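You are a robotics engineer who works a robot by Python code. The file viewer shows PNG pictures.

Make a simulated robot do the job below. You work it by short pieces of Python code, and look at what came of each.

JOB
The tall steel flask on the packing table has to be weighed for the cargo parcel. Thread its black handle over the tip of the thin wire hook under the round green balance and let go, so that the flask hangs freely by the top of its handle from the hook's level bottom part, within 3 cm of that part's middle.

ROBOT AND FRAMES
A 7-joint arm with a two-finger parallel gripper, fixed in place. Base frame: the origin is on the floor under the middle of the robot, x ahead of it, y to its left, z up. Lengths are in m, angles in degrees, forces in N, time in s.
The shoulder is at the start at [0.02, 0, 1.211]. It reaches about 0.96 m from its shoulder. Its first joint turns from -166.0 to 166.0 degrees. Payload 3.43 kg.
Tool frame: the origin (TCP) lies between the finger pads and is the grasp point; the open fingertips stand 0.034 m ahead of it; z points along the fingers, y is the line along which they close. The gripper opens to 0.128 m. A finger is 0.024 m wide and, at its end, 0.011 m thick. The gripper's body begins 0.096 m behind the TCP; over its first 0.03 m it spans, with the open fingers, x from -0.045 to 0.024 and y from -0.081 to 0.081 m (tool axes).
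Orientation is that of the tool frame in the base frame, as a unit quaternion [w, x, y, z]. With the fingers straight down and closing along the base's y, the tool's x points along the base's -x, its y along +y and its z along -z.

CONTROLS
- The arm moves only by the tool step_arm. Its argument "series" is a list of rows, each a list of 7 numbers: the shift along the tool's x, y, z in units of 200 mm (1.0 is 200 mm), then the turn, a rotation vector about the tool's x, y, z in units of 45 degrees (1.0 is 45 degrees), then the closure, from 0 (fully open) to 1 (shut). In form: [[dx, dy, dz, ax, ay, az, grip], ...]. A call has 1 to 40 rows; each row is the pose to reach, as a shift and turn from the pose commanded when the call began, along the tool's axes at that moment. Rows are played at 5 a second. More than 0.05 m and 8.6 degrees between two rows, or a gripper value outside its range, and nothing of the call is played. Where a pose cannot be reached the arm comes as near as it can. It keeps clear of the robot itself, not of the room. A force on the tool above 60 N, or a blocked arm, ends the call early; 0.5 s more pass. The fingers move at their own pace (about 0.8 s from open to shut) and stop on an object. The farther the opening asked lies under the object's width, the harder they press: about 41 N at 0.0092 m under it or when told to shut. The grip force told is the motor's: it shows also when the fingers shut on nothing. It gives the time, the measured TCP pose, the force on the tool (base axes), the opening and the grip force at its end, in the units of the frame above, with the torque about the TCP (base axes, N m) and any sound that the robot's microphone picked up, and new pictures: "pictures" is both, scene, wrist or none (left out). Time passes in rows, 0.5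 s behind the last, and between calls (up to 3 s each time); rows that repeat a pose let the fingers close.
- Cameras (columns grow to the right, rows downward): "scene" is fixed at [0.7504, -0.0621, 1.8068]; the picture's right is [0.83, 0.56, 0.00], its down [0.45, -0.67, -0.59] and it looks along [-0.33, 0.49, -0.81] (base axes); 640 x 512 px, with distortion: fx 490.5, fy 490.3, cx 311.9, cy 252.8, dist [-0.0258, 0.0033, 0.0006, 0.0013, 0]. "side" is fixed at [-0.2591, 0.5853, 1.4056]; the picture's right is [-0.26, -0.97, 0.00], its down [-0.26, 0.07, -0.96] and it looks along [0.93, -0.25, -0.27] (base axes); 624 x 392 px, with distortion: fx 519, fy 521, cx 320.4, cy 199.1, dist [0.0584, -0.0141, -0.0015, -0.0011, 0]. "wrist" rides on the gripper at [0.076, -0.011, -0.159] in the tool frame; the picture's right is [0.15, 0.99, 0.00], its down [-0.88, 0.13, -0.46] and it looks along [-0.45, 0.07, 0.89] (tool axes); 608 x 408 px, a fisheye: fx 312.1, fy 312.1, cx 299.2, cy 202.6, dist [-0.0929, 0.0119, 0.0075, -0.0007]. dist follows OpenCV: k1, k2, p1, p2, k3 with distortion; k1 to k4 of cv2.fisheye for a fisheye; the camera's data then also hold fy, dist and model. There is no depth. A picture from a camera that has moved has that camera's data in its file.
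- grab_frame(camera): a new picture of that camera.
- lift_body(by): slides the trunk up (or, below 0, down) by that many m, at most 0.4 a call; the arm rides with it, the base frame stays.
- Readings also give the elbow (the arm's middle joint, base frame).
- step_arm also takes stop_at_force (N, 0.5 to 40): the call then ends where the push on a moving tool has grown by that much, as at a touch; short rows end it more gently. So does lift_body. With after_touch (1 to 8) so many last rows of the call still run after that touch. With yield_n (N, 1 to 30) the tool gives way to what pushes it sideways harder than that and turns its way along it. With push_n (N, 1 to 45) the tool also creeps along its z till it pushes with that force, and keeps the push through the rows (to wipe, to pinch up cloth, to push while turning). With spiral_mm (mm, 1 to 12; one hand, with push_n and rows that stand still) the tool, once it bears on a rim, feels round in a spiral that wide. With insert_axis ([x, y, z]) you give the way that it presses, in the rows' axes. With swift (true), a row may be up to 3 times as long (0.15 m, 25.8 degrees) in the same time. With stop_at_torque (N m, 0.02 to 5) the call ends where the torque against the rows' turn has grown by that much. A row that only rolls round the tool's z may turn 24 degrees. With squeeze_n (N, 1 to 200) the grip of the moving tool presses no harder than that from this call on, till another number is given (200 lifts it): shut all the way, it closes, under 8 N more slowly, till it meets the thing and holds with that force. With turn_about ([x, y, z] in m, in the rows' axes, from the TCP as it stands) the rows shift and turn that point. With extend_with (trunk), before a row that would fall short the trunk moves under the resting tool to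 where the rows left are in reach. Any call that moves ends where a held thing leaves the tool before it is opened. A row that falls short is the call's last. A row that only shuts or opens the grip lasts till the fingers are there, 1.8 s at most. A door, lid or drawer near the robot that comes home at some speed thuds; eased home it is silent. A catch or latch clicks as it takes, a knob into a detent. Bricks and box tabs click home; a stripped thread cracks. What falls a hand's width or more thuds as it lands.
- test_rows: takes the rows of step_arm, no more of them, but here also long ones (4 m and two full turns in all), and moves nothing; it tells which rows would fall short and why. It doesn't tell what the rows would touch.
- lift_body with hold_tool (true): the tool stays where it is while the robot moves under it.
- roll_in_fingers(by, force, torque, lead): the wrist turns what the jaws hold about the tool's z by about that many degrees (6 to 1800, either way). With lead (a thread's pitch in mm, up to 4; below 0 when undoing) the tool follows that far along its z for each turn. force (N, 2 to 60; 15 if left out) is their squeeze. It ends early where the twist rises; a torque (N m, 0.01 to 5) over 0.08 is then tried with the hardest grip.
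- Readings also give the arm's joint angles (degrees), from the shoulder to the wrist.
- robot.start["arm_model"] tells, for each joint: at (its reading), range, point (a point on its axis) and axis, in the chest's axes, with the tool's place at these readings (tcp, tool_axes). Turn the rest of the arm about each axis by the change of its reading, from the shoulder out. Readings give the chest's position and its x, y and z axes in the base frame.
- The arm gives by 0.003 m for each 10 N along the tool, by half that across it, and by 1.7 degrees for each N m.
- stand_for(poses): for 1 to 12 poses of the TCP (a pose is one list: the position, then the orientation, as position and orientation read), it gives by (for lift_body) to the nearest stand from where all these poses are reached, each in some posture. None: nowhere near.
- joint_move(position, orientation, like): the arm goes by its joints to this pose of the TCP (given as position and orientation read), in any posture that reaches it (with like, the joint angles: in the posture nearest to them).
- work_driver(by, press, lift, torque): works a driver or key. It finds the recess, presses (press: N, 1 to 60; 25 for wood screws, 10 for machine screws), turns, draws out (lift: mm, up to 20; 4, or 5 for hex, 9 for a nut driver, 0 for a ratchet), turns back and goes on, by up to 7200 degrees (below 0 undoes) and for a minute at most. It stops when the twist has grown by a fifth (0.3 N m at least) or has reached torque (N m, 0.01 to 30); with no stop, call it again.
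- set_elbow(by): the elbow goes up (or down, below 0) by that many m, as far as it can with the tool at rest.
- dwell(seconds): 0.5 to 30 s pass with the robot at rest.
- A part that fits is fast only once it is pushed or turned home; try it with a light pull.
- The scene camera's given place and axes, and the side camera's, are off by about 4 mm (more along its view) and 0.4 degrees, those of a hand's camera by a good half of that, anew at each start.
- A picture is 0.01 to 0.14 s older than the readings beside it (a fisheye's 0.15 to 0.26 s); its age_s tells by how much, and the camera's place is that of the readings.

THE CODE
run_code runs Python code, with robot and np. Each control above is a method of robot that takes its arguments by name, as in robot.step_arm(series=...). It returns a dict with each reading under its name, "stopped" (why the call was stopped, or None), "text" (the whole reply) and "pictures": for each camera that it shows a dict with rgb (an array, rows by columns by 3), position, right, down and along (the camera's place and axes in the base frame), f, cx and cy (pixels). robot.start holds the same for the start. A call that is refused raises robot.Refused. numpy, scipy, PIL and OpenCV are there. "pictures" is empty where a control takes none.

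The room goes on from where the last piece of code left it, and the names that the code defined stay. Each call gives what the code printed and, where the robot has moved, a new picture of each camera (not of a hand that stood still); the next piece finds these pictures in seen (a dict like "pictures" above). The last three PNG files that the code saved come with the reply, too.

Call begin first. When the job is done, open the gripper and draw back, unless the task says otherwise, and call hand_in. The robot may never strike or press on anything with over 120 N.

Request:
begin()

```text
The code runs in /workdir/runs/start0.
clock: 0.0
position: [0.473, 0.0732, 1.323]
orientation: [0.0, 0.0, 1.0, 0.0]
wrist_force: [0.2, 0.7, 0.6]
moment: [0.02, 0.0, -0.04]
finger_gap: 0.1281
gripper_force: 0.1
joint angles: [-10.6, 11.7, -1.8, 81.2, 0.4, 87.1, 8.8]
elbow: [0.1286, 0.0183, 1.5567]
trunk travel left (down, up): [-0.275, 0.049]
chest position: [-0.0, 0.0004, 1.2107]
chest axes: [[1.0, 0.0, 0.0], [0.0, 1.0, 0.0], [0.0, 0.0, 1.0]]
at 0 s; pictures: scene, wrist, side
```

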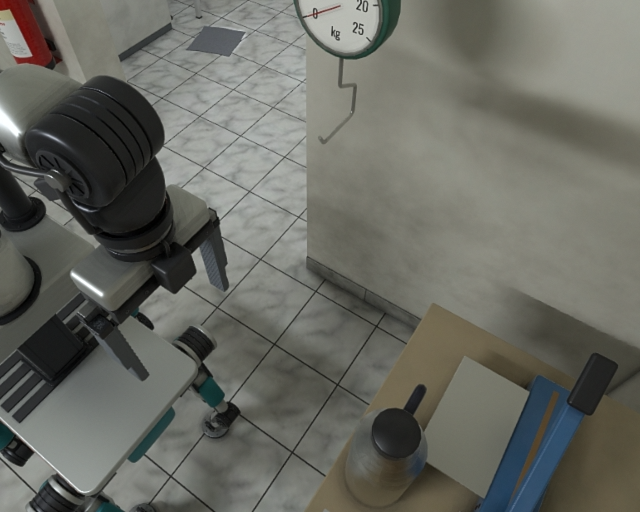

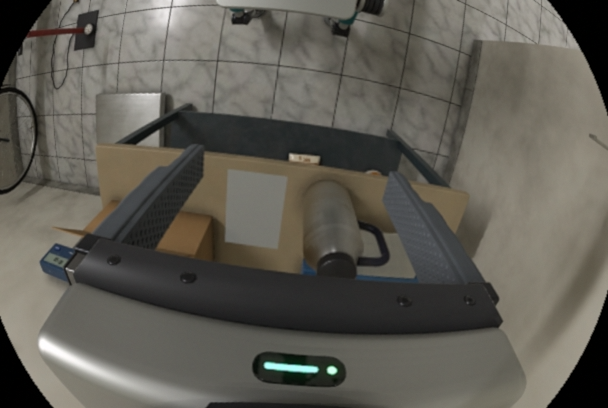

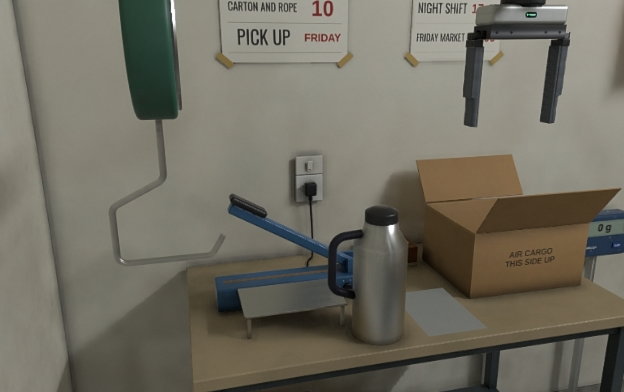

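```python
import cv2, json
from PIL import Image
print(robot.start.keys())
for k,v in robot.start.items():
    if k!='pictures': print(k, v)
for k,p in robot.start['pictures'].items():
    print(k,{a:(b if a!='rgb' else b.shape) for a,b in p.items()})
P0=robot.start['pictures']
def save(name,rgb,box=None,s=2):
    im=Image.fromarray(rgb)
    if box: im=im.crop(box)
    im=im.resize((int(im.width*s),int(im.height*s)),Image.BICUBIC); im.save(name)
save('a.png',P0['scene']['rgb'],s=2)
save('b.png',P0['side']['rgb'],s=2)
save('c.png',P0['wrist']['rgb'],s=2)
```

```text
dict_keys(['stopped', 'text', 'clock', 'position', 'orientation', 'wrist_force', 'moment', 'finger_gap', 'gripper_force', 'joint angles', 'elbow', 'trunk travel left (down, up)', 'chest position', 'chest axes', 'pictures', 'arm_model'])
stopped None
text clock: 0.0
position: [0.473, 0.0732, 1.323]
orientation: [0.0, 0.0, 1.0, 0.0]
wrist_force: [0.2, 0.7, 0.6]
moment: [0.02, 0.0, -0.04]
finger_gap: 0.1281
gripper_force: 0.1
joint angles: [-10.6, 11.7, -1.8, 81.2, 0.4, 87.1, 8.8]
elbow: [0.1286, 0.0183, 1.5567]
trunk travel left (down, up): [-0.275, 0.049]
chest position: [-0.0, 0.0004, 1.2107]
chest axes: [[1.0, 0.0, 0.0], [0.0, 1.0, 0.0], [0.0, 0.0, 1.0]]
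clock 0.0
position [0.473, 0.0732, 1.323]
orientation [0.0, 0.0, 1.0, 0.0]
wrist_force [0.2, 0.7, 0.6]
moment [0.02, 0.0, -0.04]
finger_gap 0.1281
gripper_force 0.1
joint angles [-10.6, 11.7, -1.8, 81.2, 0.4, 87.1, 8.8]
elbow [0.1286, 0.0183, 1.5567]
trunk travel left (down, up) [-0.275, 0.049]
chest position [-0.0, 0.0004, 1.2107]
chest axes [[1.0, 0.0, 0.0], [0.0, 1.0, 0.0], [0.0, 0.0, 1.0]]
arm_model {'at': [-10.57, 11.73, -1.75, 81.22, 0.35, 87.06, 8.83], 'range': [[-164.0, 164.0], [-84.0, 118.0], [-147.0, 147.0], [2.0, 147.0], [-164.0, 164.0], [-115.0, 115.0], [-172.0, 172.0]], 'point': [[0.02, 0.0, -0.15], [0.02, 0.0, 0.0], [0.0416, 0.004, 0.1057], [0.1268, 0.0188, 0.3452], [0.2391, 0.0365, 0.3754], [0.474, 0.073, 0.3632], [0.474, 0.073, 0.2932]], 'axis': [[0.0, 0.0, -1.0], [-0.1834, 0.983, 0.0], [0.1998, 0.0373, 0.9791], [-0.1538, 0.9881, -0.0062], [0.9868, 0.1533, -0.0513], [-0.1535, 0.9881, 0.0], [0.0, 0.0, -1.0]], 'slides': [False, False, False, False, False, False, False], 'tcp': [0.474, 0.073, 0.1122], 'tool_axes': [[-1.0, -0.0001, 0.0], [-0.0001, 1.0, 0.0], [0.0, 0.0, -1.0]]}
scene {'position': array([ 0.7504, -0.0621,  1.8068]), 'right': array([0.8269, 0.5624, 0.    ]), 'down': array([ 0.4549, -0.6688, -0.5881]), 'along': array([-0.3307,  0.4862, -0.8088]), 'f': 490.5, 'cx': 311.9, 'cy': 252.8, 'fy': 490.3, 'dist': array([-0.0258,  0.0033,  0.0006,  0.0013,  0.    ]), 'model': 'radial', 'age_s': 0.122, 'rgb': (512, 640, 3)}
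wrist {'position': array([0.3973, 0.0599, 1.4834]), 'right': array([-1.475e-01,  9.890e-01, -2.000e-04]), 'down': array([0.88  , 0.1313, 0.4565]), 'along': array([ 0.4515,  0.0671, -0.8897]), 'f': 312.1, 'cx': 299.2, 'cy': 202.6, 'fy': 312.1, 'dist': array([-0.0929,  0.0119,  0.0075, -0.0007]), 'model': 'fisheye', 'age_s': 0.179, 'rgb': (408, 608, 3)}
side {'position': array([-0.2591,  0.5853,  1.4056]), 'right': array([-0.26  , -0.9656,  0.    ]), 'down': array([-0.2646,  0.0712, -0.9617]), 'along': array([ 0.9286, -0.2501, -0.274 ]), 'f': 519.0, 'cx': 320.4, 'cy': 199.1, 'fy': 521.0, 'dist': array([ 0.0584, -0.0141, -0.0015, -0.0011,  0.    ]), 'model': 'radial', 'age_s': 0.106, 'rgb': (392, 624, 3)}
at 0 s; pictures: a.png, b.png, c.png
```

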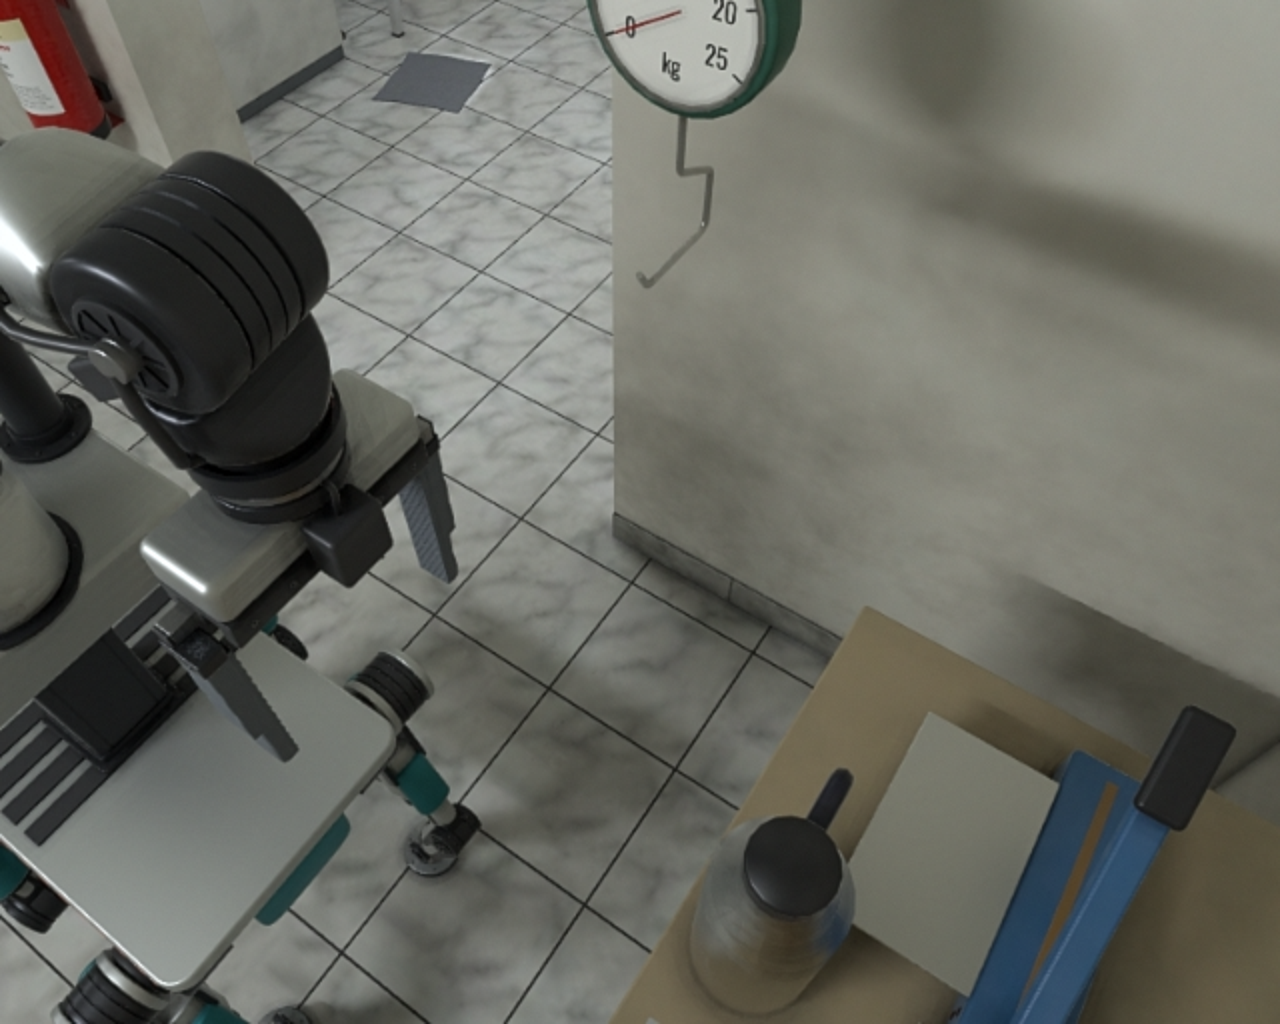

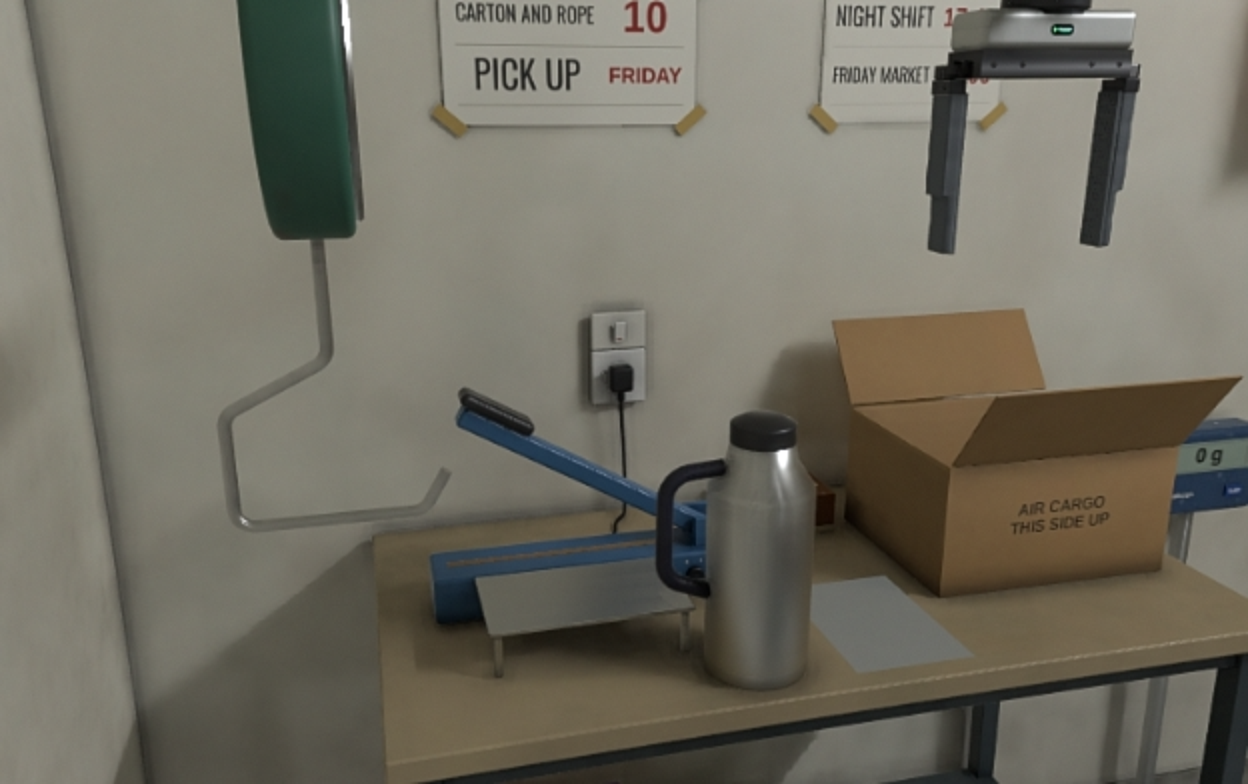

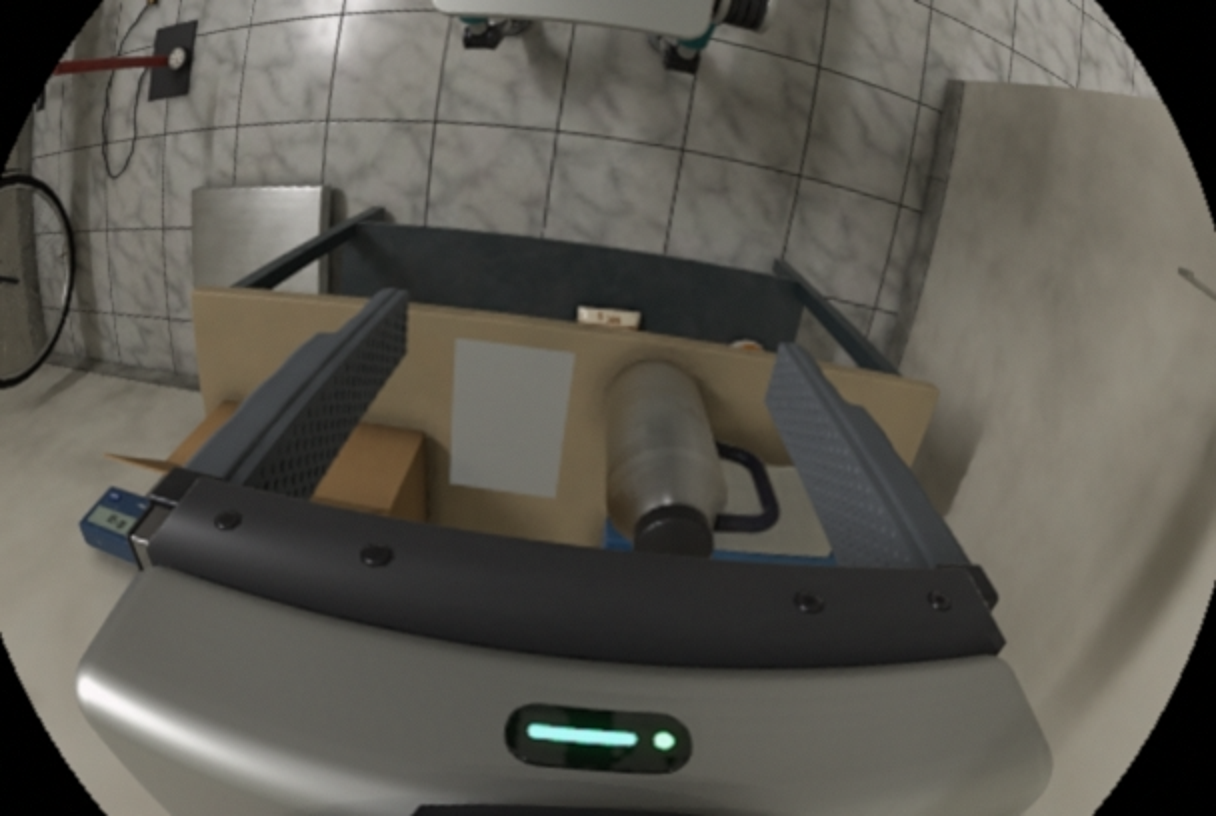

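```python
from scipy.spatial.transform import Rotation as Rot
from scipy.optimize import least_squares
np.set_printoptions(precision=4,suppress=True,linewidth=150)
def Kof(c): return np.array([[c['f'],0,c['cx']],[0,c.get('fy',c['f']),c['cy']],[0,0,1.]])
def Rof(c): return np.array([c['right'],c['down'],c['along']])
def ray(c,uv):
    p=np.array([[uv]],dtype=float)
    if c['model']=='fisheye': n=cv2.fisheye.undistortPoints(p,Kof(c),np.array(c['dist'],float).reshape(4,1))[0,0]
    else: n=cv2.undistortPoints(p,Kof(c),np.array(c['dist'],float))[0,0]
    d=Rof(c).T@np.array([n[0],n[1],1.]); return np.array(c['position']),d/np.linalg.norm(d)
def proj(c,P):
    P=np.atleast_2d(np.array(P,float)); X=(P-np.array(c['position']))@Rof(c).T
    if c['model']=='fisheye':
        r=np.hypot(X[:,0],X[:,1]); th=np.arctan2(r,X[:,2]); k=c['dist']
        td=th*(1+k[0]*th**2+k[1]*th**4+k[2]*th**6+k[3]*th**8)
        s=td/np.maximum(r,1e-9)
        uv=np.stack([c['f']*X[:,0]*s+c['cx'],c['fy']*X[:,1]*s+c['cy']],1)
    else:
        uv=cv2.projectPoints(X.reshape(-1,1,3),np.zeros(3),np.zeros(3),Kof(c),np.array(c['dist'],float))[0].reshape(-1,2)
    return uv if len(uv)>1 else uv[0]
def tri(obs):
    A=np.zeros((3,3));b=np.zeros(3);rs=[ray(c,uv) for c,uv in obs]
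    for o,d in rs:
        M=np.eye(3)-np.outer(d,d);A+=M;b+=M@o
    X=np.linalg.solve(A,b)
    return X,[round(float(np.linalg.norm(np.cross(X-o,d))),4) for o,d in rs]
def onz(c,uv,z):
    o,d=ray(c,uv); return o+d*(z-o[2])/d[2]
def zoom(name,c,box,s=6,pts=None,grid=10,gain=1.0):
    rgb=c['rgb'] if isinstance(c,dict) else c
    x0,y0,x1,y1=box
    im=cv2.resize(np.ascontiguousarray(rgb[y0:y1,x0:x1]),None,fx=s,fy=s,interpolation=cv2.INTER_CUBIC)
    im=np.clip(im*gain,0,255).astype(np.uint8)
    f=lambda u,v:(int(round((u-x0+.5)*s-.5)),int(round((v-y0+.5)*s-.5)))
    if grid:
        for u in range((x0//grid+1)*grid,x1,grid):
            a=f(u,0)[0]; cv2.line(im,(a,0),(a,8),(255,255,0),1); cv2.putText(im,str(u),(a-12,20),0,0.38,(255,255,0),1)
        for v in range((y0//grid+1)*grid,y1,grid):
            a=f(0,v)[1]; cv2.line(im,(0,a),(8,a),(255,255,0),1); cv2.putText(im,str(v),(10,a+4),0,0.38,(255,255,0),1)
        for u in range((x0//grid+1)*grid,x1,grid):
            for v in range((y0//grid+1)*grid,y1,grid):
                cv2.circle(im,f(u,v),1,(255,255,0),-1)
    if pts is not None:
        for u,v in np.atleast_2d(pts): cv2.circle(im,f(u,v),2,(255,0,0),-1)
    Image.fromarray(im).save(name)
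zoom('a.png',P0['scene'],(300,40,380,160),8)
zoom('b.png',P0['side'],(95,105,240,280),6)
zoom('c.png',P0['side'],(315,190,425,355),6)
```

```text
at 0 s; pictures: a.png, b.png, c.png
```

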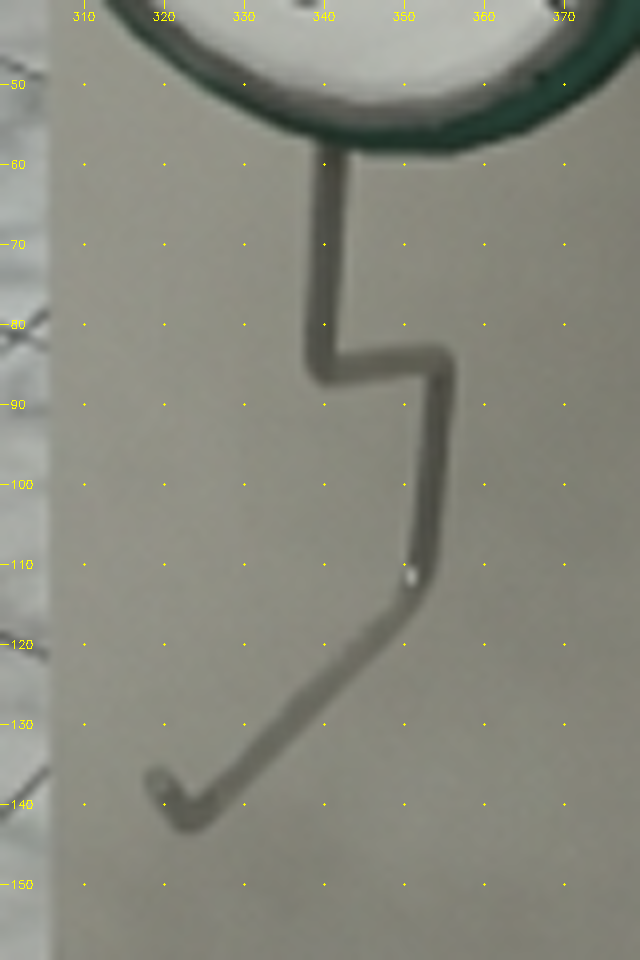

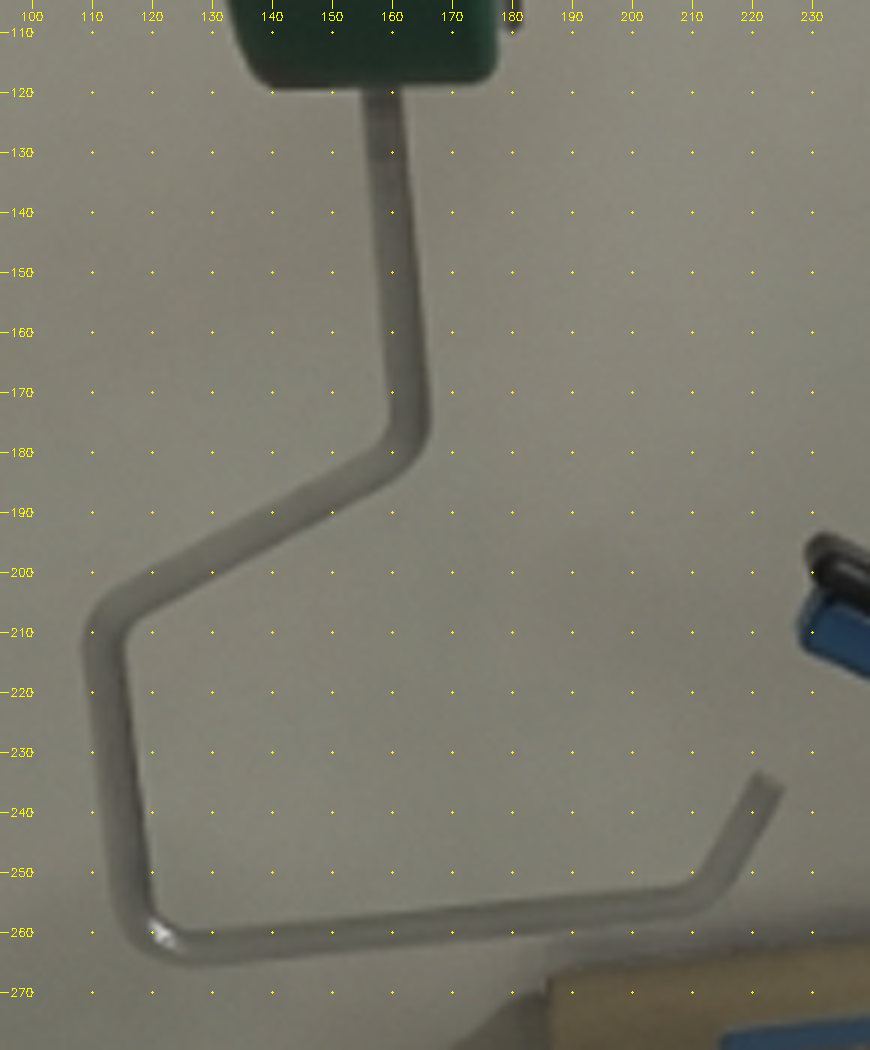

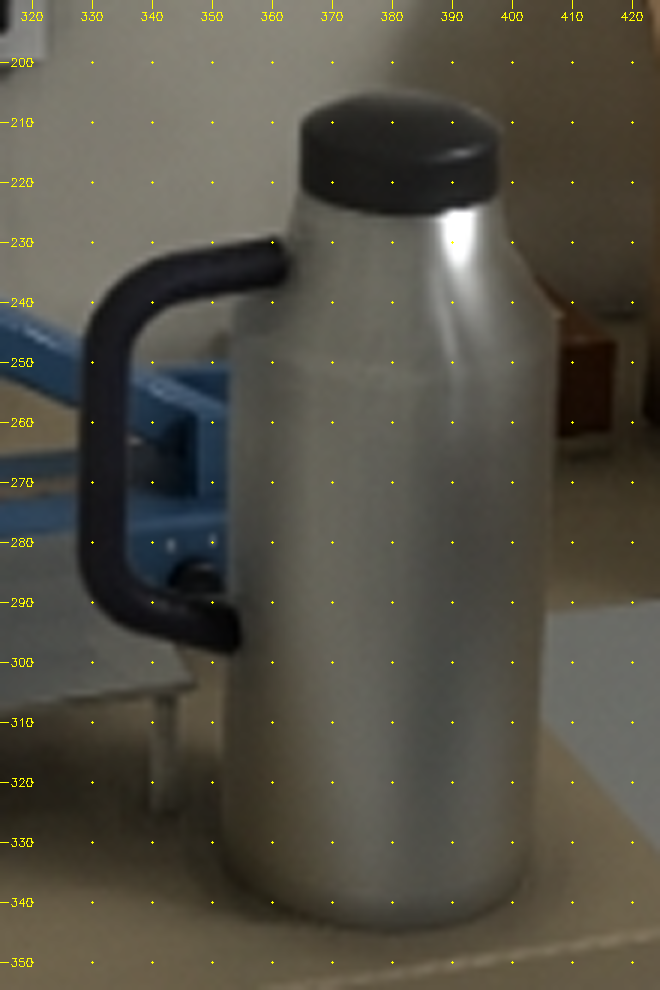

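```python
S,D,W=P0['scene'],P0['side'],P0['wrist']
hk={'tip':((319.3,137),(222.8,234.8)),'b1':((323.3,142.3),(212.3,254.4)),'b2':((351.8,114),(118,263.3)),'c':((354.8,84.3),(111.3,207.5)),'d':((339.3,85.8),(163.2,180.3))}
H={}
for k,(a,b) in hk.items():
    X,e=tri([(S,a),(D,b)]);H[k]=X;print(k,X,e)
print('cap',tri([(S,(396,429.5)),(D,(381.3,210.5))]))
print('table corner',tri([(S,(433.5,303)),(D,(187,267))]))
zoom('a.png',S,(335,370,445,512),7)
zoom('b.png',W,(290,165,410,290),7)
```

```text
tip [0.3561 0.5434 1.187 ] [0.0009, 0.0009]
b1 [0.356  0.5577 1.1631] [0.0005, 0.0005]
b2 [0.356  0.6651 1.1625] [0.0018, 0.0018]
c [0.3561 0.6663 1.2317] [0.0008, 0.0008]
d [0.3551 0.6083 1.2608] [0.0, 0.0]
cap (array([0.7334, 0.1822, 1.0771]), [0.0007, 0.0007])
table corner (array([0.6849, 0.5406, 0.9771]), [0.0609, 0.0609])
at 0 s; pictures: a.png, b.png
```

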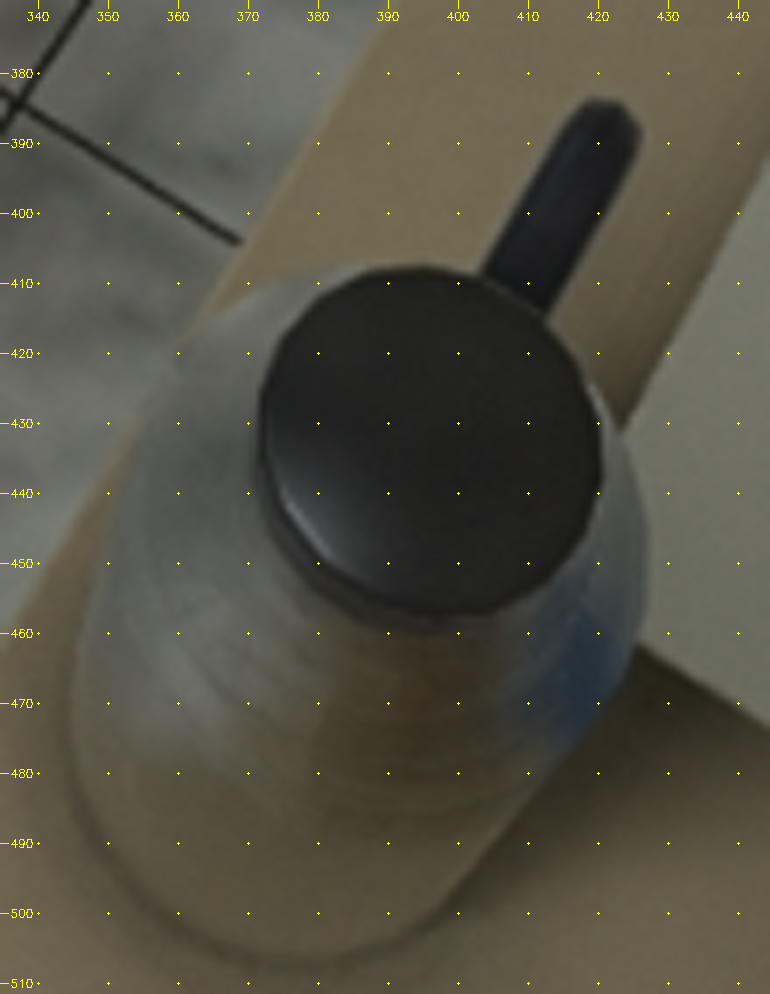

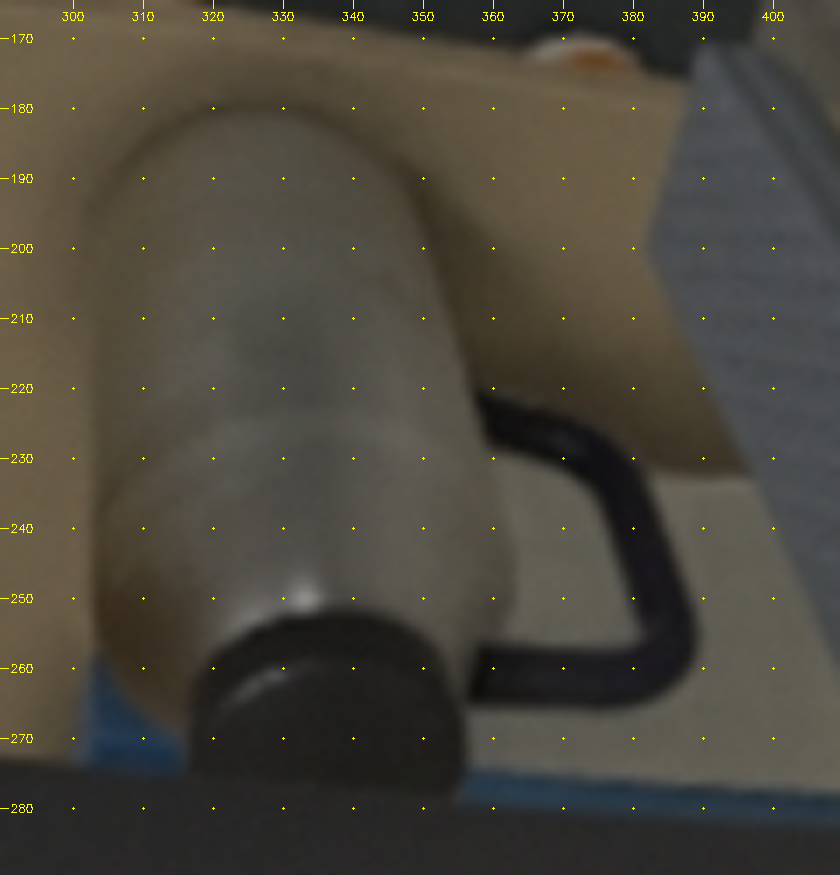

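```python
ax=np.array([0.7334,0.1822])
def onplane(c,uv,p,n):
    o,d=ray(c,uv); n=np.array(n,float); return o+d*((np.array(p)-o)@n)/(d@n)
def closest(c,uv,ax):
    o,d=ray(c,uv); t=((ax-o[:2])@d[:2])/(d[:2]@d[:2]); X=o+t*d
    return X[2], np.cross(d[:2]/np.linalg.norm(d[:2]),X[:2]-ax)
for uv in [(364.8,212),(398,212),(365,220),(397.7,220),(363,228),(399,229),(353,244),(407.7,243),(352.5,270),(406.5,270),(351.7,320),(404,320),(351.7,331),(403,331)]:
    print(uv,closest(D,uv,ax))
print('handle corner',tri([(S,(421,388)),(D,(333,243)),(W,(385.5,257))]))
for uv in [(362,233),(345,235.5),(336,240),(332.5,248),(331.7,265),(331.7,283),(336,290.5),(345,293.5),(354,295)]:
    print(uv,onplane(D,uv,[0.7334,0,0],[1,0,0]))
for uv in [(357,261),(375,261.5),(385,257),(381,243),(377,232),(370,227.5),(358,224)]:
    print('w',uv,onplane(W,uv,[0.7334,0,0],[1,0,0]))
for uv in [(408,411),(420,388)]: print('s',onz(S,uv,1.025))
print('bottom front',onplane(D,(378,345),[0.7334-0.055*0.93,0.1822+0.055*.37,0],[0.93,-.37,0]))
print('table corner',tri([(S,(433.5,303)),(W,(468,193))]))
print('wall foot',onz(S,(307,268),0),onz(S,(415,330),0),onz(W,(478,40),0))
```

```text
(364.8, 212) (np.float64(1.0730191477925306), array(0.0357))
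(398, 212) (np.float64(1.0756876582042865), array(-0.0348))
(365, 220) (np.float64(1.0550019994826931), array(0.0349))
(397.7, 220) (np.float64(1.0578179648401178), array(-0.0349))
(363, 228) (np.float64(1.036737340700653), array(0.0388))
(399, 229) (np.float64(1.0377579617455899), array(-0.0385))
(353, 244) (np.float64(0.9996144294683937), array(0.0598))
(407.7, 243) (np.float64(1.007410324662197), array(-0.0583))
(352.5, 270) (np.float64(0.9382823470680706), array(0.0599))
(406.5, 270) (np.float64(0.9446943048988008), array(-0.0584))
(351.7, 320) (np.float64(0.8154868657512334), array(0.0597))
(404, 320) (np.float64(0.8236161184760304), array(-0.0581))
(351.7, 331) (np.float64(0.7876067252161039), array(0.0592))
(403, 331) (np.float64(0.7959777065056165), array(-0.0569))
handle corner (array([0.734 , 0.2865, 1.0109]), [0.0012, 0.0042, 0.0049])
(362, 233) [0.7334 0.2255 1.0305]
(345, 235.5) [0.7334 0.2637 1.0284]
(336, 240) [0.7334 0.2837 1.0202]
(332.5, 248) [0.7334 0.2913 1.0029]
(331.7, 265) [0.7334 0.2928 0.9642]
(331.7, 283) [0.7334 0.2925 0.9222]
(336, 290.5) [0.7334 0.2826 0.9033]
(345, 293.5) [0.7334 0.2619 0.8935]
(354, 295) [0.7334 0.2409 0.8872]
w (357, 261) [0.7334 0.2193 1.0291]
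w (375, 261.5) [0.7334 0.2564 1.0256]
w (385, 257) [0.7334 0.2817 1.0077]
w (381, 243) [0.7334 0.2845 0.9577]
w (377, 232) [0.7334 0.2849 0.9141]
w (370, 227.5) [0.7334 0.2715 0.8977]
w (358, 224) [0.7334 0.2443 0.8884]
s [0.7338 0.2355 1.025 ]
s [0.7323 0.2804 1.025 ]
bottom front [0.6818 0.2014 0.7878]
table corner (array([0.6569, 0.5996, 0.7678]), [0.0038, 0.0038])
wall foot [0.0407 0.9425 0.    ] [0.5798 0.9382 0.    ] [0.0334 0.9798 0.    ]
at 0 s; pictures: none, as the robot has not moved
```

```python
AM=robot.start['arm_model']
at=np.array(AM['at']);pts=np.array(AM['point']);axs=np.array(AM['axis']);axs/=np.linalg.norm(axs,axis=1)[:,None];rng=np.array(AM['range'])
def fk(q,chest=np.array([0,0.0004,1.2107]),allp=False):
    R=np.eye(3);t=np.zeros(3);P=[]
    for i in range(7):
        P.append(R@pts[i]+t+chest)
        Ri=Rot.from_rotvec(axs[i]*np.radians(q[i]-at[i])).as_matrix()
        t=t+R@(pts[i]-Ri@pts[i]);R=R@Ri
    p=R@np.array(AM['tcp'])+t+chest;Rt=R@np.array(AM['tool_axes']).T
    return (p,Rt,np.array(P)) if allp else (p,Rt)
def ik(p,R,q0,chest=np.array([0,0.0004,1.2107]),w=1e-4):
    def f(q):
        a,b=fk(q,chest);return np.r_[a-p,0.3*Rot.from_matrix(b@R.T).as_rotvec(),w*np.radians(q-q0)]
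    r=least_squares(f,np.clip(q0,rng[:,0]+1,rng[:,1]-1),bounds=(rng[:,0],rng[:,1]),x_scale=50)
    return r.x,np.linalg.norm(r.fun[:6])
def Rz(a): return Rot.from_euler('z',a,degrees=True).as_matrix()
def Ry(a): return Rot.from_euler('y',a,degrees=True).as_matrix()
def Rx(a): return Rot.from_euler('x',a,degrees=True).as_matrix()
def quat(R):
    q=Rot.from_matrix(R).as_quat();return [float(q[3]),*map(float,q[:3])]
def mat(q): return Rot.from_quat([q[1],q[2],q[3],q[0]]).as_matrix()
Rup=np.array([[0,0,1],[0,-1,0],[1,0,0.]]).T
Rdn=np.array([[0,0,-1],[0,1,0],[1,0,0.]]).T
rs=np.random.RandomState(0)
for nm,R0 in (('up',Rup),('dn',Rdn)):
  for cz in (1.2107,1.05):
    ch=np.array([0,0,cz]);print(nm,cz)
    sols=[]
    for i in range(10):
        q0=np.array([-25,30,0,100,0,0,0.])+rs.randn(7)*np.array([20,15,30,10,100,60,120])
        q,e=ik(np.array([0.62,0.182,0.935]),R0,q0,ch)
        if e<1e-3: 
            seq=[q]
            path=[([0.733,0.182,0.935],R0),([0.70,0.182,1.08],R0),([0.62,0.3,1.08],Rz(30)@R0),([0.52,0.4,1.08],Rz(60)@R0),([0.436,0.48,1.09],Rz(90)@R0),([0.436,0.61,1.09],Rz(90)@R0),([0.37,0.61,1.05],Ry(40)@Rz(90)@R0)]
            es=[]
            for p,R in path:
                q,e=ik(np.array(p),R,q,ch);seq.append(q);es.append(e)
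            print(np.round(seq[0]),np.round(seq[1]),np.round(seq[5]),np.round(seq[-1]),round(max(es),4))
```

```text
up 1.2107
[-19.  73.   9. 107.  21. -93. 172.] [-16.  77.   7.  86.  18. -76. 169.] [ 22.  92.  73. 109. -90. -15. 172.] [  5. 110.  84.  97. -62.  -5. 172.] 0.0214
[ 19.  95.  49. 107. 164.  95. -53.] [ 17.  98.  55.  86. 163.  76. -53.] [ 14.  75.  57. 105.  88.  35.   9.] [ -2.  89.  64.  97. 107.  27.  24.] 0.0
[ -37.   73.  -10.  107.   34.  -85. -172.] [ -37.   79.  -20.   86.   34.  -67. -172.] [ -51.   57.  -28.  105.  -49.  -96. -149.] [ -54.   61.  -11.   97.  -41.  -79. -118.] 0.0
[ -38.   73.  -11.  107. -145.   84.    9.] [ -32.   78.  -14.   86. -149.   69.    4.] [ -82.  106.  -84.  105. -164.  114.   88.] [ -95.  105.  -80.   97. -164.   94.  122.] 0.0
[ -38.   73.  -10.  107.   34.  -84. -172.] [ -37.   79.  -20.   86.   34.  -67. -172.] [ -51.   57.  -28.  105.  -49.  -96. -149.] [ -54.   61.  -11.   97.  -41.  -79. -118.] 0.0
[ -37.   73.  -10.  107.   34.  -85. -172.] [ -37.   79.  -20.   86.   34.  -67. -172.] [ -51.   57.  -28.  105.  -49.  -96. -149.] [ -54.   61.  -11.   97.  -41.  -79. -118.] 0.0
[ -12.   75.   16.  107. -164.   95.  -14.] [ -14.   77.   10.   86. -164.   77.  -14.] [ -82.  106.  -84.  105. -164.  114.   88.] [ -95.  105.  -80.   97. -164.   94.  122.] 0.0
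[ -53.   79.  -27.  107. -136.   74.   21.] [ -45.   83.  -31.   86. -140.   61.   16.] [ -82.  106.  -84.  105. -164.  114.   89.] [ -95.  105.  -80.   97. -164.   94.  122.] 0.0
[ -44.   75.  -17.  107.   38.  -80. -166.] [ -37.   79.  -20.   86.   34.  -66. -172.] [ -51.   57.  -28.  105.  -49.  -96. -149.] [ -54.   61.  -11.   97.  -41.  -79. -118.] 0.0
[ -1.  79.  28. 107.   6. -98. 153.] [ -1.  81.  27.  86.   5. -79. 152.] [ 22.  92.  73. 109. -90. -15. 172.] [  5. 110.  84.  97. -62.  -5. 172.] 0.0214
up 1.05
[ -47.   50.  -22.  121.   33.  -72. -172.] [ -42.   58.  -27.  100.   30.  -58. -172.] [ -53.   36.  -31.  108.  -58.  -85. -137.] [ -58.   41.  -16.  102.  -47.  -70. -105.] 0.0
[ -48.   50.  -23.  121.   33.  -71. -171.] [ -43.   58.  -27.  100.   30.  -58. -171.] [ -53.   36.  -31.  108.  -58.  -85. -137.] [ -58.   41.  -16.  102.  -47.  -70. -105.] 0.0
[  -0.   53.   31.  121. -162.   88.  -26.] [  -2.   57.   26.  100. -164.   72.  -27.] [  24.   80.   89.  108. -139.   -8. -122.] [   4.  100.   98.  102. -133.   12. -106.] 0.0214
[-24.  47.   4. 121.  27. -81. 172.] [-20.  54.   2. 100.  23. -66. 169.] [ 24.  91.  97. 108. -46.   9. 138.] [  4.  86.  87. 102. -23.  -9. 156.] 0.0
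[   4.   55.   36.  121. -164.   90.  -30.] [  -2.   57.   26.  100. -164.   72.  -27.] [  24.   80.   89.  108. -139.   -8. -122.] [   4.  100.   98.  102. -133.   12. -106.] 0.0214
[ 34. 101.  77. 121. 164.  90. -85.] [ 29. 106.  86. 100. 164.  72. -89.] [-63.  41. -45. 108. 127.  91.  48.] [-68.  44. -29. 102. 137.  75.  80.] 0.0212
[-24.  47.   4. 121.  27. -81. 172.] [-20.  54.   2. 100.  23. -66. 169.] [ 24.  91.  97. 108. -46.   9. 138.] [  4.  86.  87. 102. -23.  -9. 156.] 0.0
[ -17.   48.   12.  121. -155.   83.  -13.] [ -14.   54.    9.  100. -159.   68.  -16.] [  24.   80.   89.  108. -139.   -8. -122.] [   4.  100.   98.  102. -133.   12. -106.] 0.0214
[ -47.   50.  -22.  121.   33.  -72. -172.] [ -42.   58.  -27.  100.   30.  -58. -172.] [ -53.   36.  -31.  108.  -58.  -85. -137.] [ -58.   41.  -16.  102.  -47.  -70. -105.] 0.0
dn 1.2107
[ 21.  98.  51. 107. -19. -94. -56.] [ 17.  97.  54.  86. -16. -77. -53.] [ 11.  71.  53. 105. -89. -40.   9.] [ -4.  85.  60.  97. -72. -31.  26.] 0.0
[ 15.  91.  45. 107. -12. -96. -47.] [ 12.  92.  46.  86. -10. -78. -45.] [  7.  67.  47. 105. -85. -46.   9.] [ -6.  81.  55.  97. -70. -36.  29.] 0.0
[  0.  80.  29. 107.   5. -98. -28.] [ -0.  82.  28.  86.   4. -79. -29.] [ -6.  58.  29. 105. -76. -61.  12.] [-16.  70.  40.  97. -64. -49.  38.] 0.0
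[ 16.  92.  46. 107. -13. -96. -49.] [ 13.  92.  48.  86. -11. -78. -46.] [  8.  68.  48. 105. -86. -45.   9.] [ -6.  81.  56.  97. -70. -35.  29.] 0.0
[ -59.   82.  -32.  107. -133.   69. -154.] [ -49.   86.  -37.   86. -137.   58. -160.] [ -82.  106.  -84.  105. -164.  114.  -92.] [ -95.  105.  -80.   97. -164.   94.  -58.] 0.0
[  9.  85.  38. 107.  -5. -98. -39.] [  7.  87.  39.  86.  -4. -79. -38.] [  3.  63.  40. 105. -81. -52.  10.] [-10.  76.  49.  97. -68. -41.  33.] 0.0
[ -19.   73.    9.  107. -159.   93.  172.] [ -16.   77.    7.   86. -162.   76.  169.] [ -67.   43.   -3.  125. -164.   74.  172.] [   5.  115.   89.   97. -164.    2.   89.] 0.2389
[-29.  73.  -1. 107.  28. -89.   1.] [-25.  77.  -4.  86.  25. -73.  -4.] [-35.  53.  -7. 105. -60. -84.  22.] [-40.  61.   8.  97. -50. -70.  53.] 0.0
dn 1.05
[ -4.  51.  27. 121.  20. -87. -23.] [ -3.  57.  24. 100.  16. -72. -26.] [  2.  39.  40. 108. -78. -53.  30.] [-11.  51.  48. 102. -61. -41.  49.] 0.0
[-44.  49. -18. 121.  32. -73.   6.] [-37.  56. -20. 100.  28. -60.   3.] [-39.  33. -12. 108. -64. -77.  39.] [-45.  40.   1. 102. -51. -63.  68.] 0.0
[ -56.   53.  -33.  121. -145.   67. -165.] [ -47.   60.  -34.  100. -149.   55. -167.] [ -75.  112. -115.  108. -152.  110.  -59.] [ -94.  108. -105.  102. -164.   94.  -32.] 0.0597
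[-27.  47.   0. 121.  28. -80.  -6.] [-23.  54.  -2. 100.  24. -66.  -9.] [-22.  33.   9. 108. -69. -68.  35.] [-29.  42.  21. 102. -56. -55.  61.] 0.0
[ -70.   63.  -49.  121. -144.   58. -150.] [ -58.   69.  -50.  100. -147.   48. -152.] [ -75.  112. -115.  108. -152.  110.  -59.] [ -94.  108. -105.  102. -164.   94.  -32.] 0.0597
[ -47.   50.  -22.  121. -147.   72. -172.] [ -42.   58.  -27.  100. -150.   58. -172.] [ -75.  112. -115.  108. -152.  110.  -59.] [ -94.  108. -105.  102. -164.   94.  -32.] 0.0597
[-27.  47.   0. 121.  28. -80.  -6.] [-23.  54.  -2. 100.  24. -66.  -9.] [-22.  33.   9. 108. -69. -68.  35.] [-29.  42.  21. 102. -56. -55.  61.] 0.0
[ 34. 101.  77. 121. 164.  90.  95.] [ 30. 106.  86. 100. 163.  72.  91.] [ 24.  91.  97. 108. 134.  -9. 138.] [  4.  86.  86. 102. 154.   9. 160.] 0.0272
[-91. 118. -87. 121.   5. -30. 114.] [-72. 116. -95. 100.   6. -26. 111.] [ -80.   99. -103.  108.   13. -115.  107.] [-96.  92. -91. 102.   1. -96. 132.] 0.0
at 0 s; pictures: none, as the robot has not moved
```

```python
ch=np.array([0,0,1.09])
def iksw(p,R,q0,ch,j3):
    def f(q):
        a,b=fk(q,ch);return np.r_[a-p,0.3*Rot.from_matrix(b@R.T).as_rotvec(),0.01*np.radians(q[2]-j3)]
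    r=least_squares(f,np.clip(q0,rng[:,0]+1,rng[:,1]-1),bounds=(rng[:,0],rng[:,1]),x_scale=50)
    return r.x,np.linalg.norm(r.fun[:6])
for j3 in (-25,-35,-45):
  for yaw in (0,15):
    for p in ([0.60,0.15,1.20],[0.62,0.182,0.935],[0.733,0.182,0.935],[0.733,0.182,1.08]):
        q,e=iksw(np.array(p),Rz(yaw)@Rup,np.array([-47,50,-22,121,33,-72,-160.]),ch,j3)
        print(j3,yaw,p,np.round(q),round(e,4),fk(q,ch,True)[2][3])
q1,e=iksw(np.array([0.60,0.15,1.20]),Rup,np.array([-47,50,-22,121,33,-72,-160.]),ch,-40)
for t in np.linspace(0,1,9):
    p,R=fk(at*(1-t)+q1*t,ch);print(p,R[:,2])
```

```text
-25 0 [0.6, 0.15, 1.2] [ -86.   26.  -71.  128.   23.  -42. -172.] 0.0007 [0.067  0.1646 1.4088]
-25 0 [0.62, 0.182, 0.935] [ -50.   57.  -25.  119.   35.  -73. -167.] 0.0 [0.2368 0.2371 1.2564]
-25 0 [0.733, 0.182, 0.935] [ -41.   63.  -25.   98.   31.  -61. -171.] 0.0 [0.284  0.2075 1.2248]
-25 0 [0.733, 0.182, 1.08] [ -49.   47.  -36.  103.   27.  -47. -172.] 0.0002 [0.2215 0.1981 1.316 ]
-25 15 [0.6, 0.15, 1.2] [ -45.   10.  -33.  130.   -4.  -49. -172.] 0.0003 [0.1012 0.0527 1.4386]
-25 15 [0.62, 0.182, 0.935] [ -41.   57.  -25.  122.   11.  -82. -160.] 0.0 [0.2696 0.1997 1.2595]
-25 15 [0.733, 0.182, 0.935] [ -34.   62.  -25.  101.    6.  -68. -160.] 0.0 [0.306  0.1722 1.2295]
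-25 15 [0.733, 0.182, 1.08] [ -33.   42.  -25.  106.   -1.  -55. -163.] 0.0 [0.2496 0.1333 1.3359]
-35 0 [0.6, 0.15, 1.2] [ -86.   26.  -71.  128.   23.  -42. -172.] 0.0006 [0.0668 0.1647 1.4087]
-35 0 [0.62, 0.182, 0.935] [ -59.   62.  -35.  119.   38.  -67. -159.] 0.0 [0.2076 0.274  1.2338]
-35 0 [0.733, 0.182, 0.935] [ -48.   67.  -35.   98.   33.  -57. -164.] 0.0 [0.2641 0.2411 1.2049]
-35 0 [0.733, 0.182, 1.08] [ -49.   47.  -36.  103.   27.  -47. -172.] 0.0 [0.2214 0.1983 1.3159]
-35 15 [0.6, 0.15, 1.2] [ -47.   11.  -35.  130.   -4.  -49. -172.] 0.0 [0.1005 0.0554 1.4384]
-35 15 [0.62, 0.182, 0.935] [ -51.   61.  -35.  122.   15.  -80. -151.] 0.0 [0.2458 0.2419 1.2364]
-35 15 [0.733, 0.182, 0.935] [ -41.   66.  -35.  101.   10.  -67. -152.] 0.0 [0.2902 0.209  1.2093]
-35 15 [0.733, 0.182, 1.08] [ -41.   45.  -35.  106.   -1.  -55. -156.] 0.0 [0.2416 0.1644 1.3241]
-45 0 [0.6, 0.15, 1.2] [ -86.   26.  -71.  128.   23.  -42. -172.] 0.0004 [0.0666 0.1648 1.4087]
-45 0 [0.62, 0.182, 0.935] [ -68.   68.  -45.  119.   40.  -61. -150.] 0.0 [0.1736 0.3091 1.1985]
-45 0 [0.733, 0.182, 0.935] [ -55.   72.  -45.   98.   35.  -52. -155.] 0.0 [0.2419 0.2726 1.1758]
-45 0 [0.733, 0.182, 1.08] [ -55.   50.  -45.  103.   27.  -45. -165.] 0.0 [0.2105 0.2252 1.2996]
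-45 15 [0.6, 0.15, 1.2] [ -56.   12.  -45.  130.   -5.  -49. -168.] 0.0 [0.0976 0.0688 1.4366]
-45 15 [0.62, 0.182, 0.935] [ -60.   68.  -45.  122.   18.  -77. -141.] 0.0 [0.2164 0.2833 1.2   ]
-45 15 [0.733, 0.182, 0.935] [ -48.   72.  -45.  101.   13.  -65. -142.] 0.0 [0.2717 0.2441 1.1794]
-45 15 [0.733, 0.182, 1.08] [ -48.   49.  -45.  106.   -0.  -55. -147.] 0.0 [0.233  0.1974 1.3058]
[0.474  0.073  1.2022] [ 0.  0. -1.]
[0.5168 0.1022 1.1566] [ 0.1486  0.0363 -0.9882]
[0.5528 0.127  1.1202] [ 0.3026  0.0613 -0.9511]
[0.5826 0.1454 1.0954] [ 0.4601  0.0718 -0.885 ]
[0.6058 0.1566 1.0845] [ 0.616   0.0678 -0.7848]
[0.6216 0.161  1.0895] [ 0.7615  0.0526 -0.646 ]
[0.6278 0.16   1.1112] [ 0.8841  0.0321 -0.4662]
[0.6218 0.1558 1.1489] [ 0.9688  0.0129 -0.2477]
[0.6002 0.15   1.1997] [1.     0.0007 0.0007]
at 0 s; pictures: none, as the robot has not moved
```

```python
for cz in (1.09,1.0):
 ch=np.array([0,0,cz])
 for yaw in (0,10,15):
  for j3 in (-40,):
    q=np.array([-47,50,-22,121,33,-72,-160.]);R0=Rz(yaw)@Rup
    path=[([0.62,0.182,0.935],R0),([0.733,0.182,0.935],R0),([0.70,0.182,1.0],R0),([0.62,0.3,1.04],Rz(30)@R0),([0.52,0.4,1.08],Rz(60)@R0),([0.436,0.46,1.11],Rz(90)@R0),([0.436,0.61,1.09],Rz(90)@R0),([0.37,0.61,1.05],Ry(40)@Rz(90)@R0),([0.39,0.48,1.05],Ry(40)@Rz(90)@R0)]
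    print(cz,yaw,j3)
    for p,R in path:
        q,e=iksw(np.array(p),R,q,ch,j3);print('  ',p,np.round(q),round(e,4),fk(q,ch,True)[2][3])
```

```text
1.09 0 -40
   [0.62, 0.182, 0.935] [ -64.   65.  -40.  119.   39.  -64. -155.] 0.0 [0.1912 0.2919 1.218 ]
   [0.733, 0.182, 0.935] [ -52.   69.  -40.   98.   34.  -54. -159.] 0.0 [0.2533 0.2573 1.1916]
   [0.7, 0.182, 1.0] [ -55.   57.  -40.  108.   31.  -55. -162.] 0.0 [0.2229 0.2453 1.2621]
   [0.62, 0.3, 1.04] [ -58.   47.  -40.  119.   -2.  -69. -151.] 0.0 [0.1896 0.2269 1.3151]
   [0.52, 0.4, 1.08] [ -59.   40.  -40.  120.  -31.  -80. -145.] 0.0 [0.1683 0.2052 1.3486]
   [0.436, 0.46, 1.11] [ -58.   41.  -40.  110.  -55.  -93. -137.] 0.0 [0.1746 0.2042 1.3455]
   [0.436, 0.61, 1.09] [ -68.   53.  -40.   91.  -41.  -80. -129.] 0.0 [0.1567 0.272  1.2856]
   [0.37, 0.61, 1.05] [-75.  53. -40. 102. -35. -83. -97.] 0.0 [0.119  0.2876 1.286 ]
   [0.39, 0.48, 1.05] [ -65.   47.  -40.  116.  -47.  -96. -104.] 0.0 [0.1617 0.2432 1.3173]
1.09 10 -40
   [0.62, 0.182, 0.935] [ -58.   65.  -40.  122.   24.  -74. -148.] 0.0 [0.2172 0.2742 1.2199]
   [0.733, 0.182, 0.935] [ -47.   69.  -40.  100.   18.  -62. -150.] 0.0 [0.2711 0.2382 1.1953]
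   [0.7, 0.182, 1.0] [ -50.   56.  -40.  111.   14.  -62. -153.] 0.0 [0.2406 0.2259 1.2667]
   [0.62, 0.3, 1.04] [ -52.   48.  -40.  117.  -16.  -76. -146.] 0.0 [0.2149 0.21   1.311 ]
   [0.52, 0.4, 1.08] [ -54.   43.  -40.  114.  -42.  -87. -141.] 0.0 [0.1949 0.2002 1.3354]
   [0.436, 0.46, 1.11] [ -54.   45.  -40.  101.  -61. -100. -133.] 0.0 [0.1999 0.2099 1.3234]
   [0.436, 0.61, 1.09] [ -63.   57.  -40.   81.  -48.  -88. -124.] 0.0 [0.1862 0.2717 1.2616]
   [0.37, 0.61, 1.05] [-72.  59. -40.  95. -35. -94. -95.] 0.0 [0.144  0.2994 1.2511]
   [0.39, 0.48, 1.05] [ -61.   54.  -40.  109.  -47. -108. -102.] 0.0 [0.1866 0.2582 1.281 ]
1.09 15 -40
   [0.62, 0.182, 0.935] [ -55.   64.  -40.  122.   17.  -79. -146.] 0.0 [0.2319 0.2628 1.2202]
   [0.733, 0.182, 0.935] [ -45.   69.  -40.  101.   11.  -66. -147.] 0.0 [0.2813 0.2269 1.1957]
   [0.7, 0.182, 1.0] [ -47.   56.  -40.  111.    7.  -66. -150.] 0.0 [0.2507 0.2151 1.2672]
   [0.62, 0.3, 1.04] [ -49.   49.  -40.  115.  -22.  -80. -144.] 0.0 [0.2276 0.2017 1.3071]
   [0.52, 0.4, 1.08] [ -51.   45.  -40.  111.  -47.  -90. -139.] 0.0 [0.2079 0.1984 1.3272]
   [0.436, 0.46, 1.11] [ -53.   48.  -40.   96.  -64. -104. -131.] 0.0 [0.2122 0.2126 1.3109]
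   [0.436, 0.61, 1.09] [ -60.   60.  -40.   76.  -50.  -91. -121.] 0.0 [0.2014 0.2708 1.2471]
   [0.37, 0.61, 1.05] [-70.  62. -40.  91. -34. -99. -94.] 0.0 [0.1562 0.3035 1.2323]
   [0.39, 0.48, 1.05] [ -60.   57.  -40.  105.  -47. -113. -101.] 0.0 [0.1977 0.264  1.2622]
1.0 0 -40
   [0.62, 0.182, 0.935] [ -62.   48.  -40.  124.   33.  -61. -165.] 0.0 [0.1738 0.241  1.2217]
   [0.733, 0.182, 0.935] [ -51.   56.  -40.  102.   29.  -50. -165.] 0.0 [0.2335 0.2307 1.1793]
   [0.7, 0.182, 1.0] [ -54.   43.  -40.  110.   28.  -49. -171.] 0.0 [0.1949 0.204  1.2424]
   [0.62, 0.3, 1.04] [ -58.   32.  -40.  119.   -8.  -58. -155.] 0.0 [0.1545 0.1705 1.2894]
   [0.52, 0.4, 1.08] [ -60.   26.  -40.  119.  -39.  -67. -142.] 0.0 [0.132  0.1462 1.3114]
   [0.436, 0.46, 1.11] [ -58.   29.  -40.  107.  -62.  -84. -128.] 0.0 [0.1446 0.1583 1.3006]
   [0.436, 0.61, 1.09] [ -68.   43.  -40.   89.  -49.  -74. -122.] 0.0 [0.1432 0.238  1.2431]
   [0.37, 0.61, 1.05] [-75.  41. -40. 102. -43. -75. -92.] 0.0 [0.1073 0.2431 1.2534]
   [0.39, 0.48, 1.05] [-65.  33. -40. 116. -55. -86. -98.] 0.0 [0.1345 0.1866 1.2881]
1.0 10 -40
   [0.62, 0.182, 0.935] [ -57.   47.  -40.  126.   16.  -68. -157.] 0.0 [0.1944 0.2218 1.2266]
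   [0.733, 0.182, 0.935] [ -47.   55.  -40.  105.   11.  -57. -154.] 0.0 [0.2485 0.2115 1.1843]
   [0.7, 0.182, 1.0] [ -50.   42.  -40.  113.    9.  -54. -159.] 0.0 [0.2077 0.1848 1.2481]
   [0.62, 0.3, 1.04] [ -52.   34.  -40.  117.  -24.  -65. -147.] 0.0 [0.1758 0.16   1.2847]
   [0.52, 0.4, 1.08] [ -54.   30.  -40.  113.  -50.  -76. -135.] 0.0 [0.1582 0.1517 1.298 ]
   [0.436, 0.46, 1.11] [ -54.   35.  -40.   98.  -67.  -95. -124.] 0.0 [0.1731 0.1734 1.2782]
   [0.436, 0.61, 1.09] [ -62.   49.  -40.   79.  -54.  -83. -116.] 0.0 [0.1736 0.2449 1.2176]
   [0.37, 0.61, 1.05] [-72.  48. -40.  96. -42. -88. -90.] 0.0 [0.1318 0.2628 1.2221]
   [0.39, 0.48, 1.05] [ -61.   40.  -40.  110.  -54. -100.  -97.] 0.0 [0.1621 0.2118 1.2567]
1.0 15 -40
   [0.62, 0.182, 0.935] [ -53.   47.  -40.  127.    8.  -72. -154.] 0.0 [0.206  0.2111 1.2275]
   [0.733, 0.182, 0.935] [ -45.   55.  -40.  105.    4.  -61. -150.] 0.0 [0.2574 0.201  1.1848]
   [0.7, 0.182, 1.0] [ -47.   42.  -40.  113.   -0.  -57. -154.] 0.0 [0.2157 0.1752 1.2488]
   [0.62, 0.3, 1.04] [ -49.   35.  -40.  115.  -31.  -69. -143.] 0.0 [0.1876 0.1558 1.2803]
   [0.52, 0.4, 1.08] [ -52.   32.  -40.  109.  -54.  -81. -132.] 0.0 [0.1723 0.1549 1.2894]
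   [0.436, 0.46, 1.11] [ -52.   38.  -40.   93.  -68. -100. -122.] 0.0 [0.1875 0.1802 1.2653]
   [0.436, 0.61, 1.09] [ -60.   52.  -40.   74.  -56.  -88. -114.] 0.0 [0.1898 0.2474 1.2021]
   [0.37, 0.61, 1.05] [-70.  51. -40.  92. -41. -94. -89.] 0.0 [0.1441 0.2714 1.2046]
   [0.39, 0.48, 1.05] [ -60.   44.  -40.  107.  -53. -106.  -96.] 0.0 [0.1749 0.2228 1.2394]
at 0 s; pictures: none, as the robot has not moved
```

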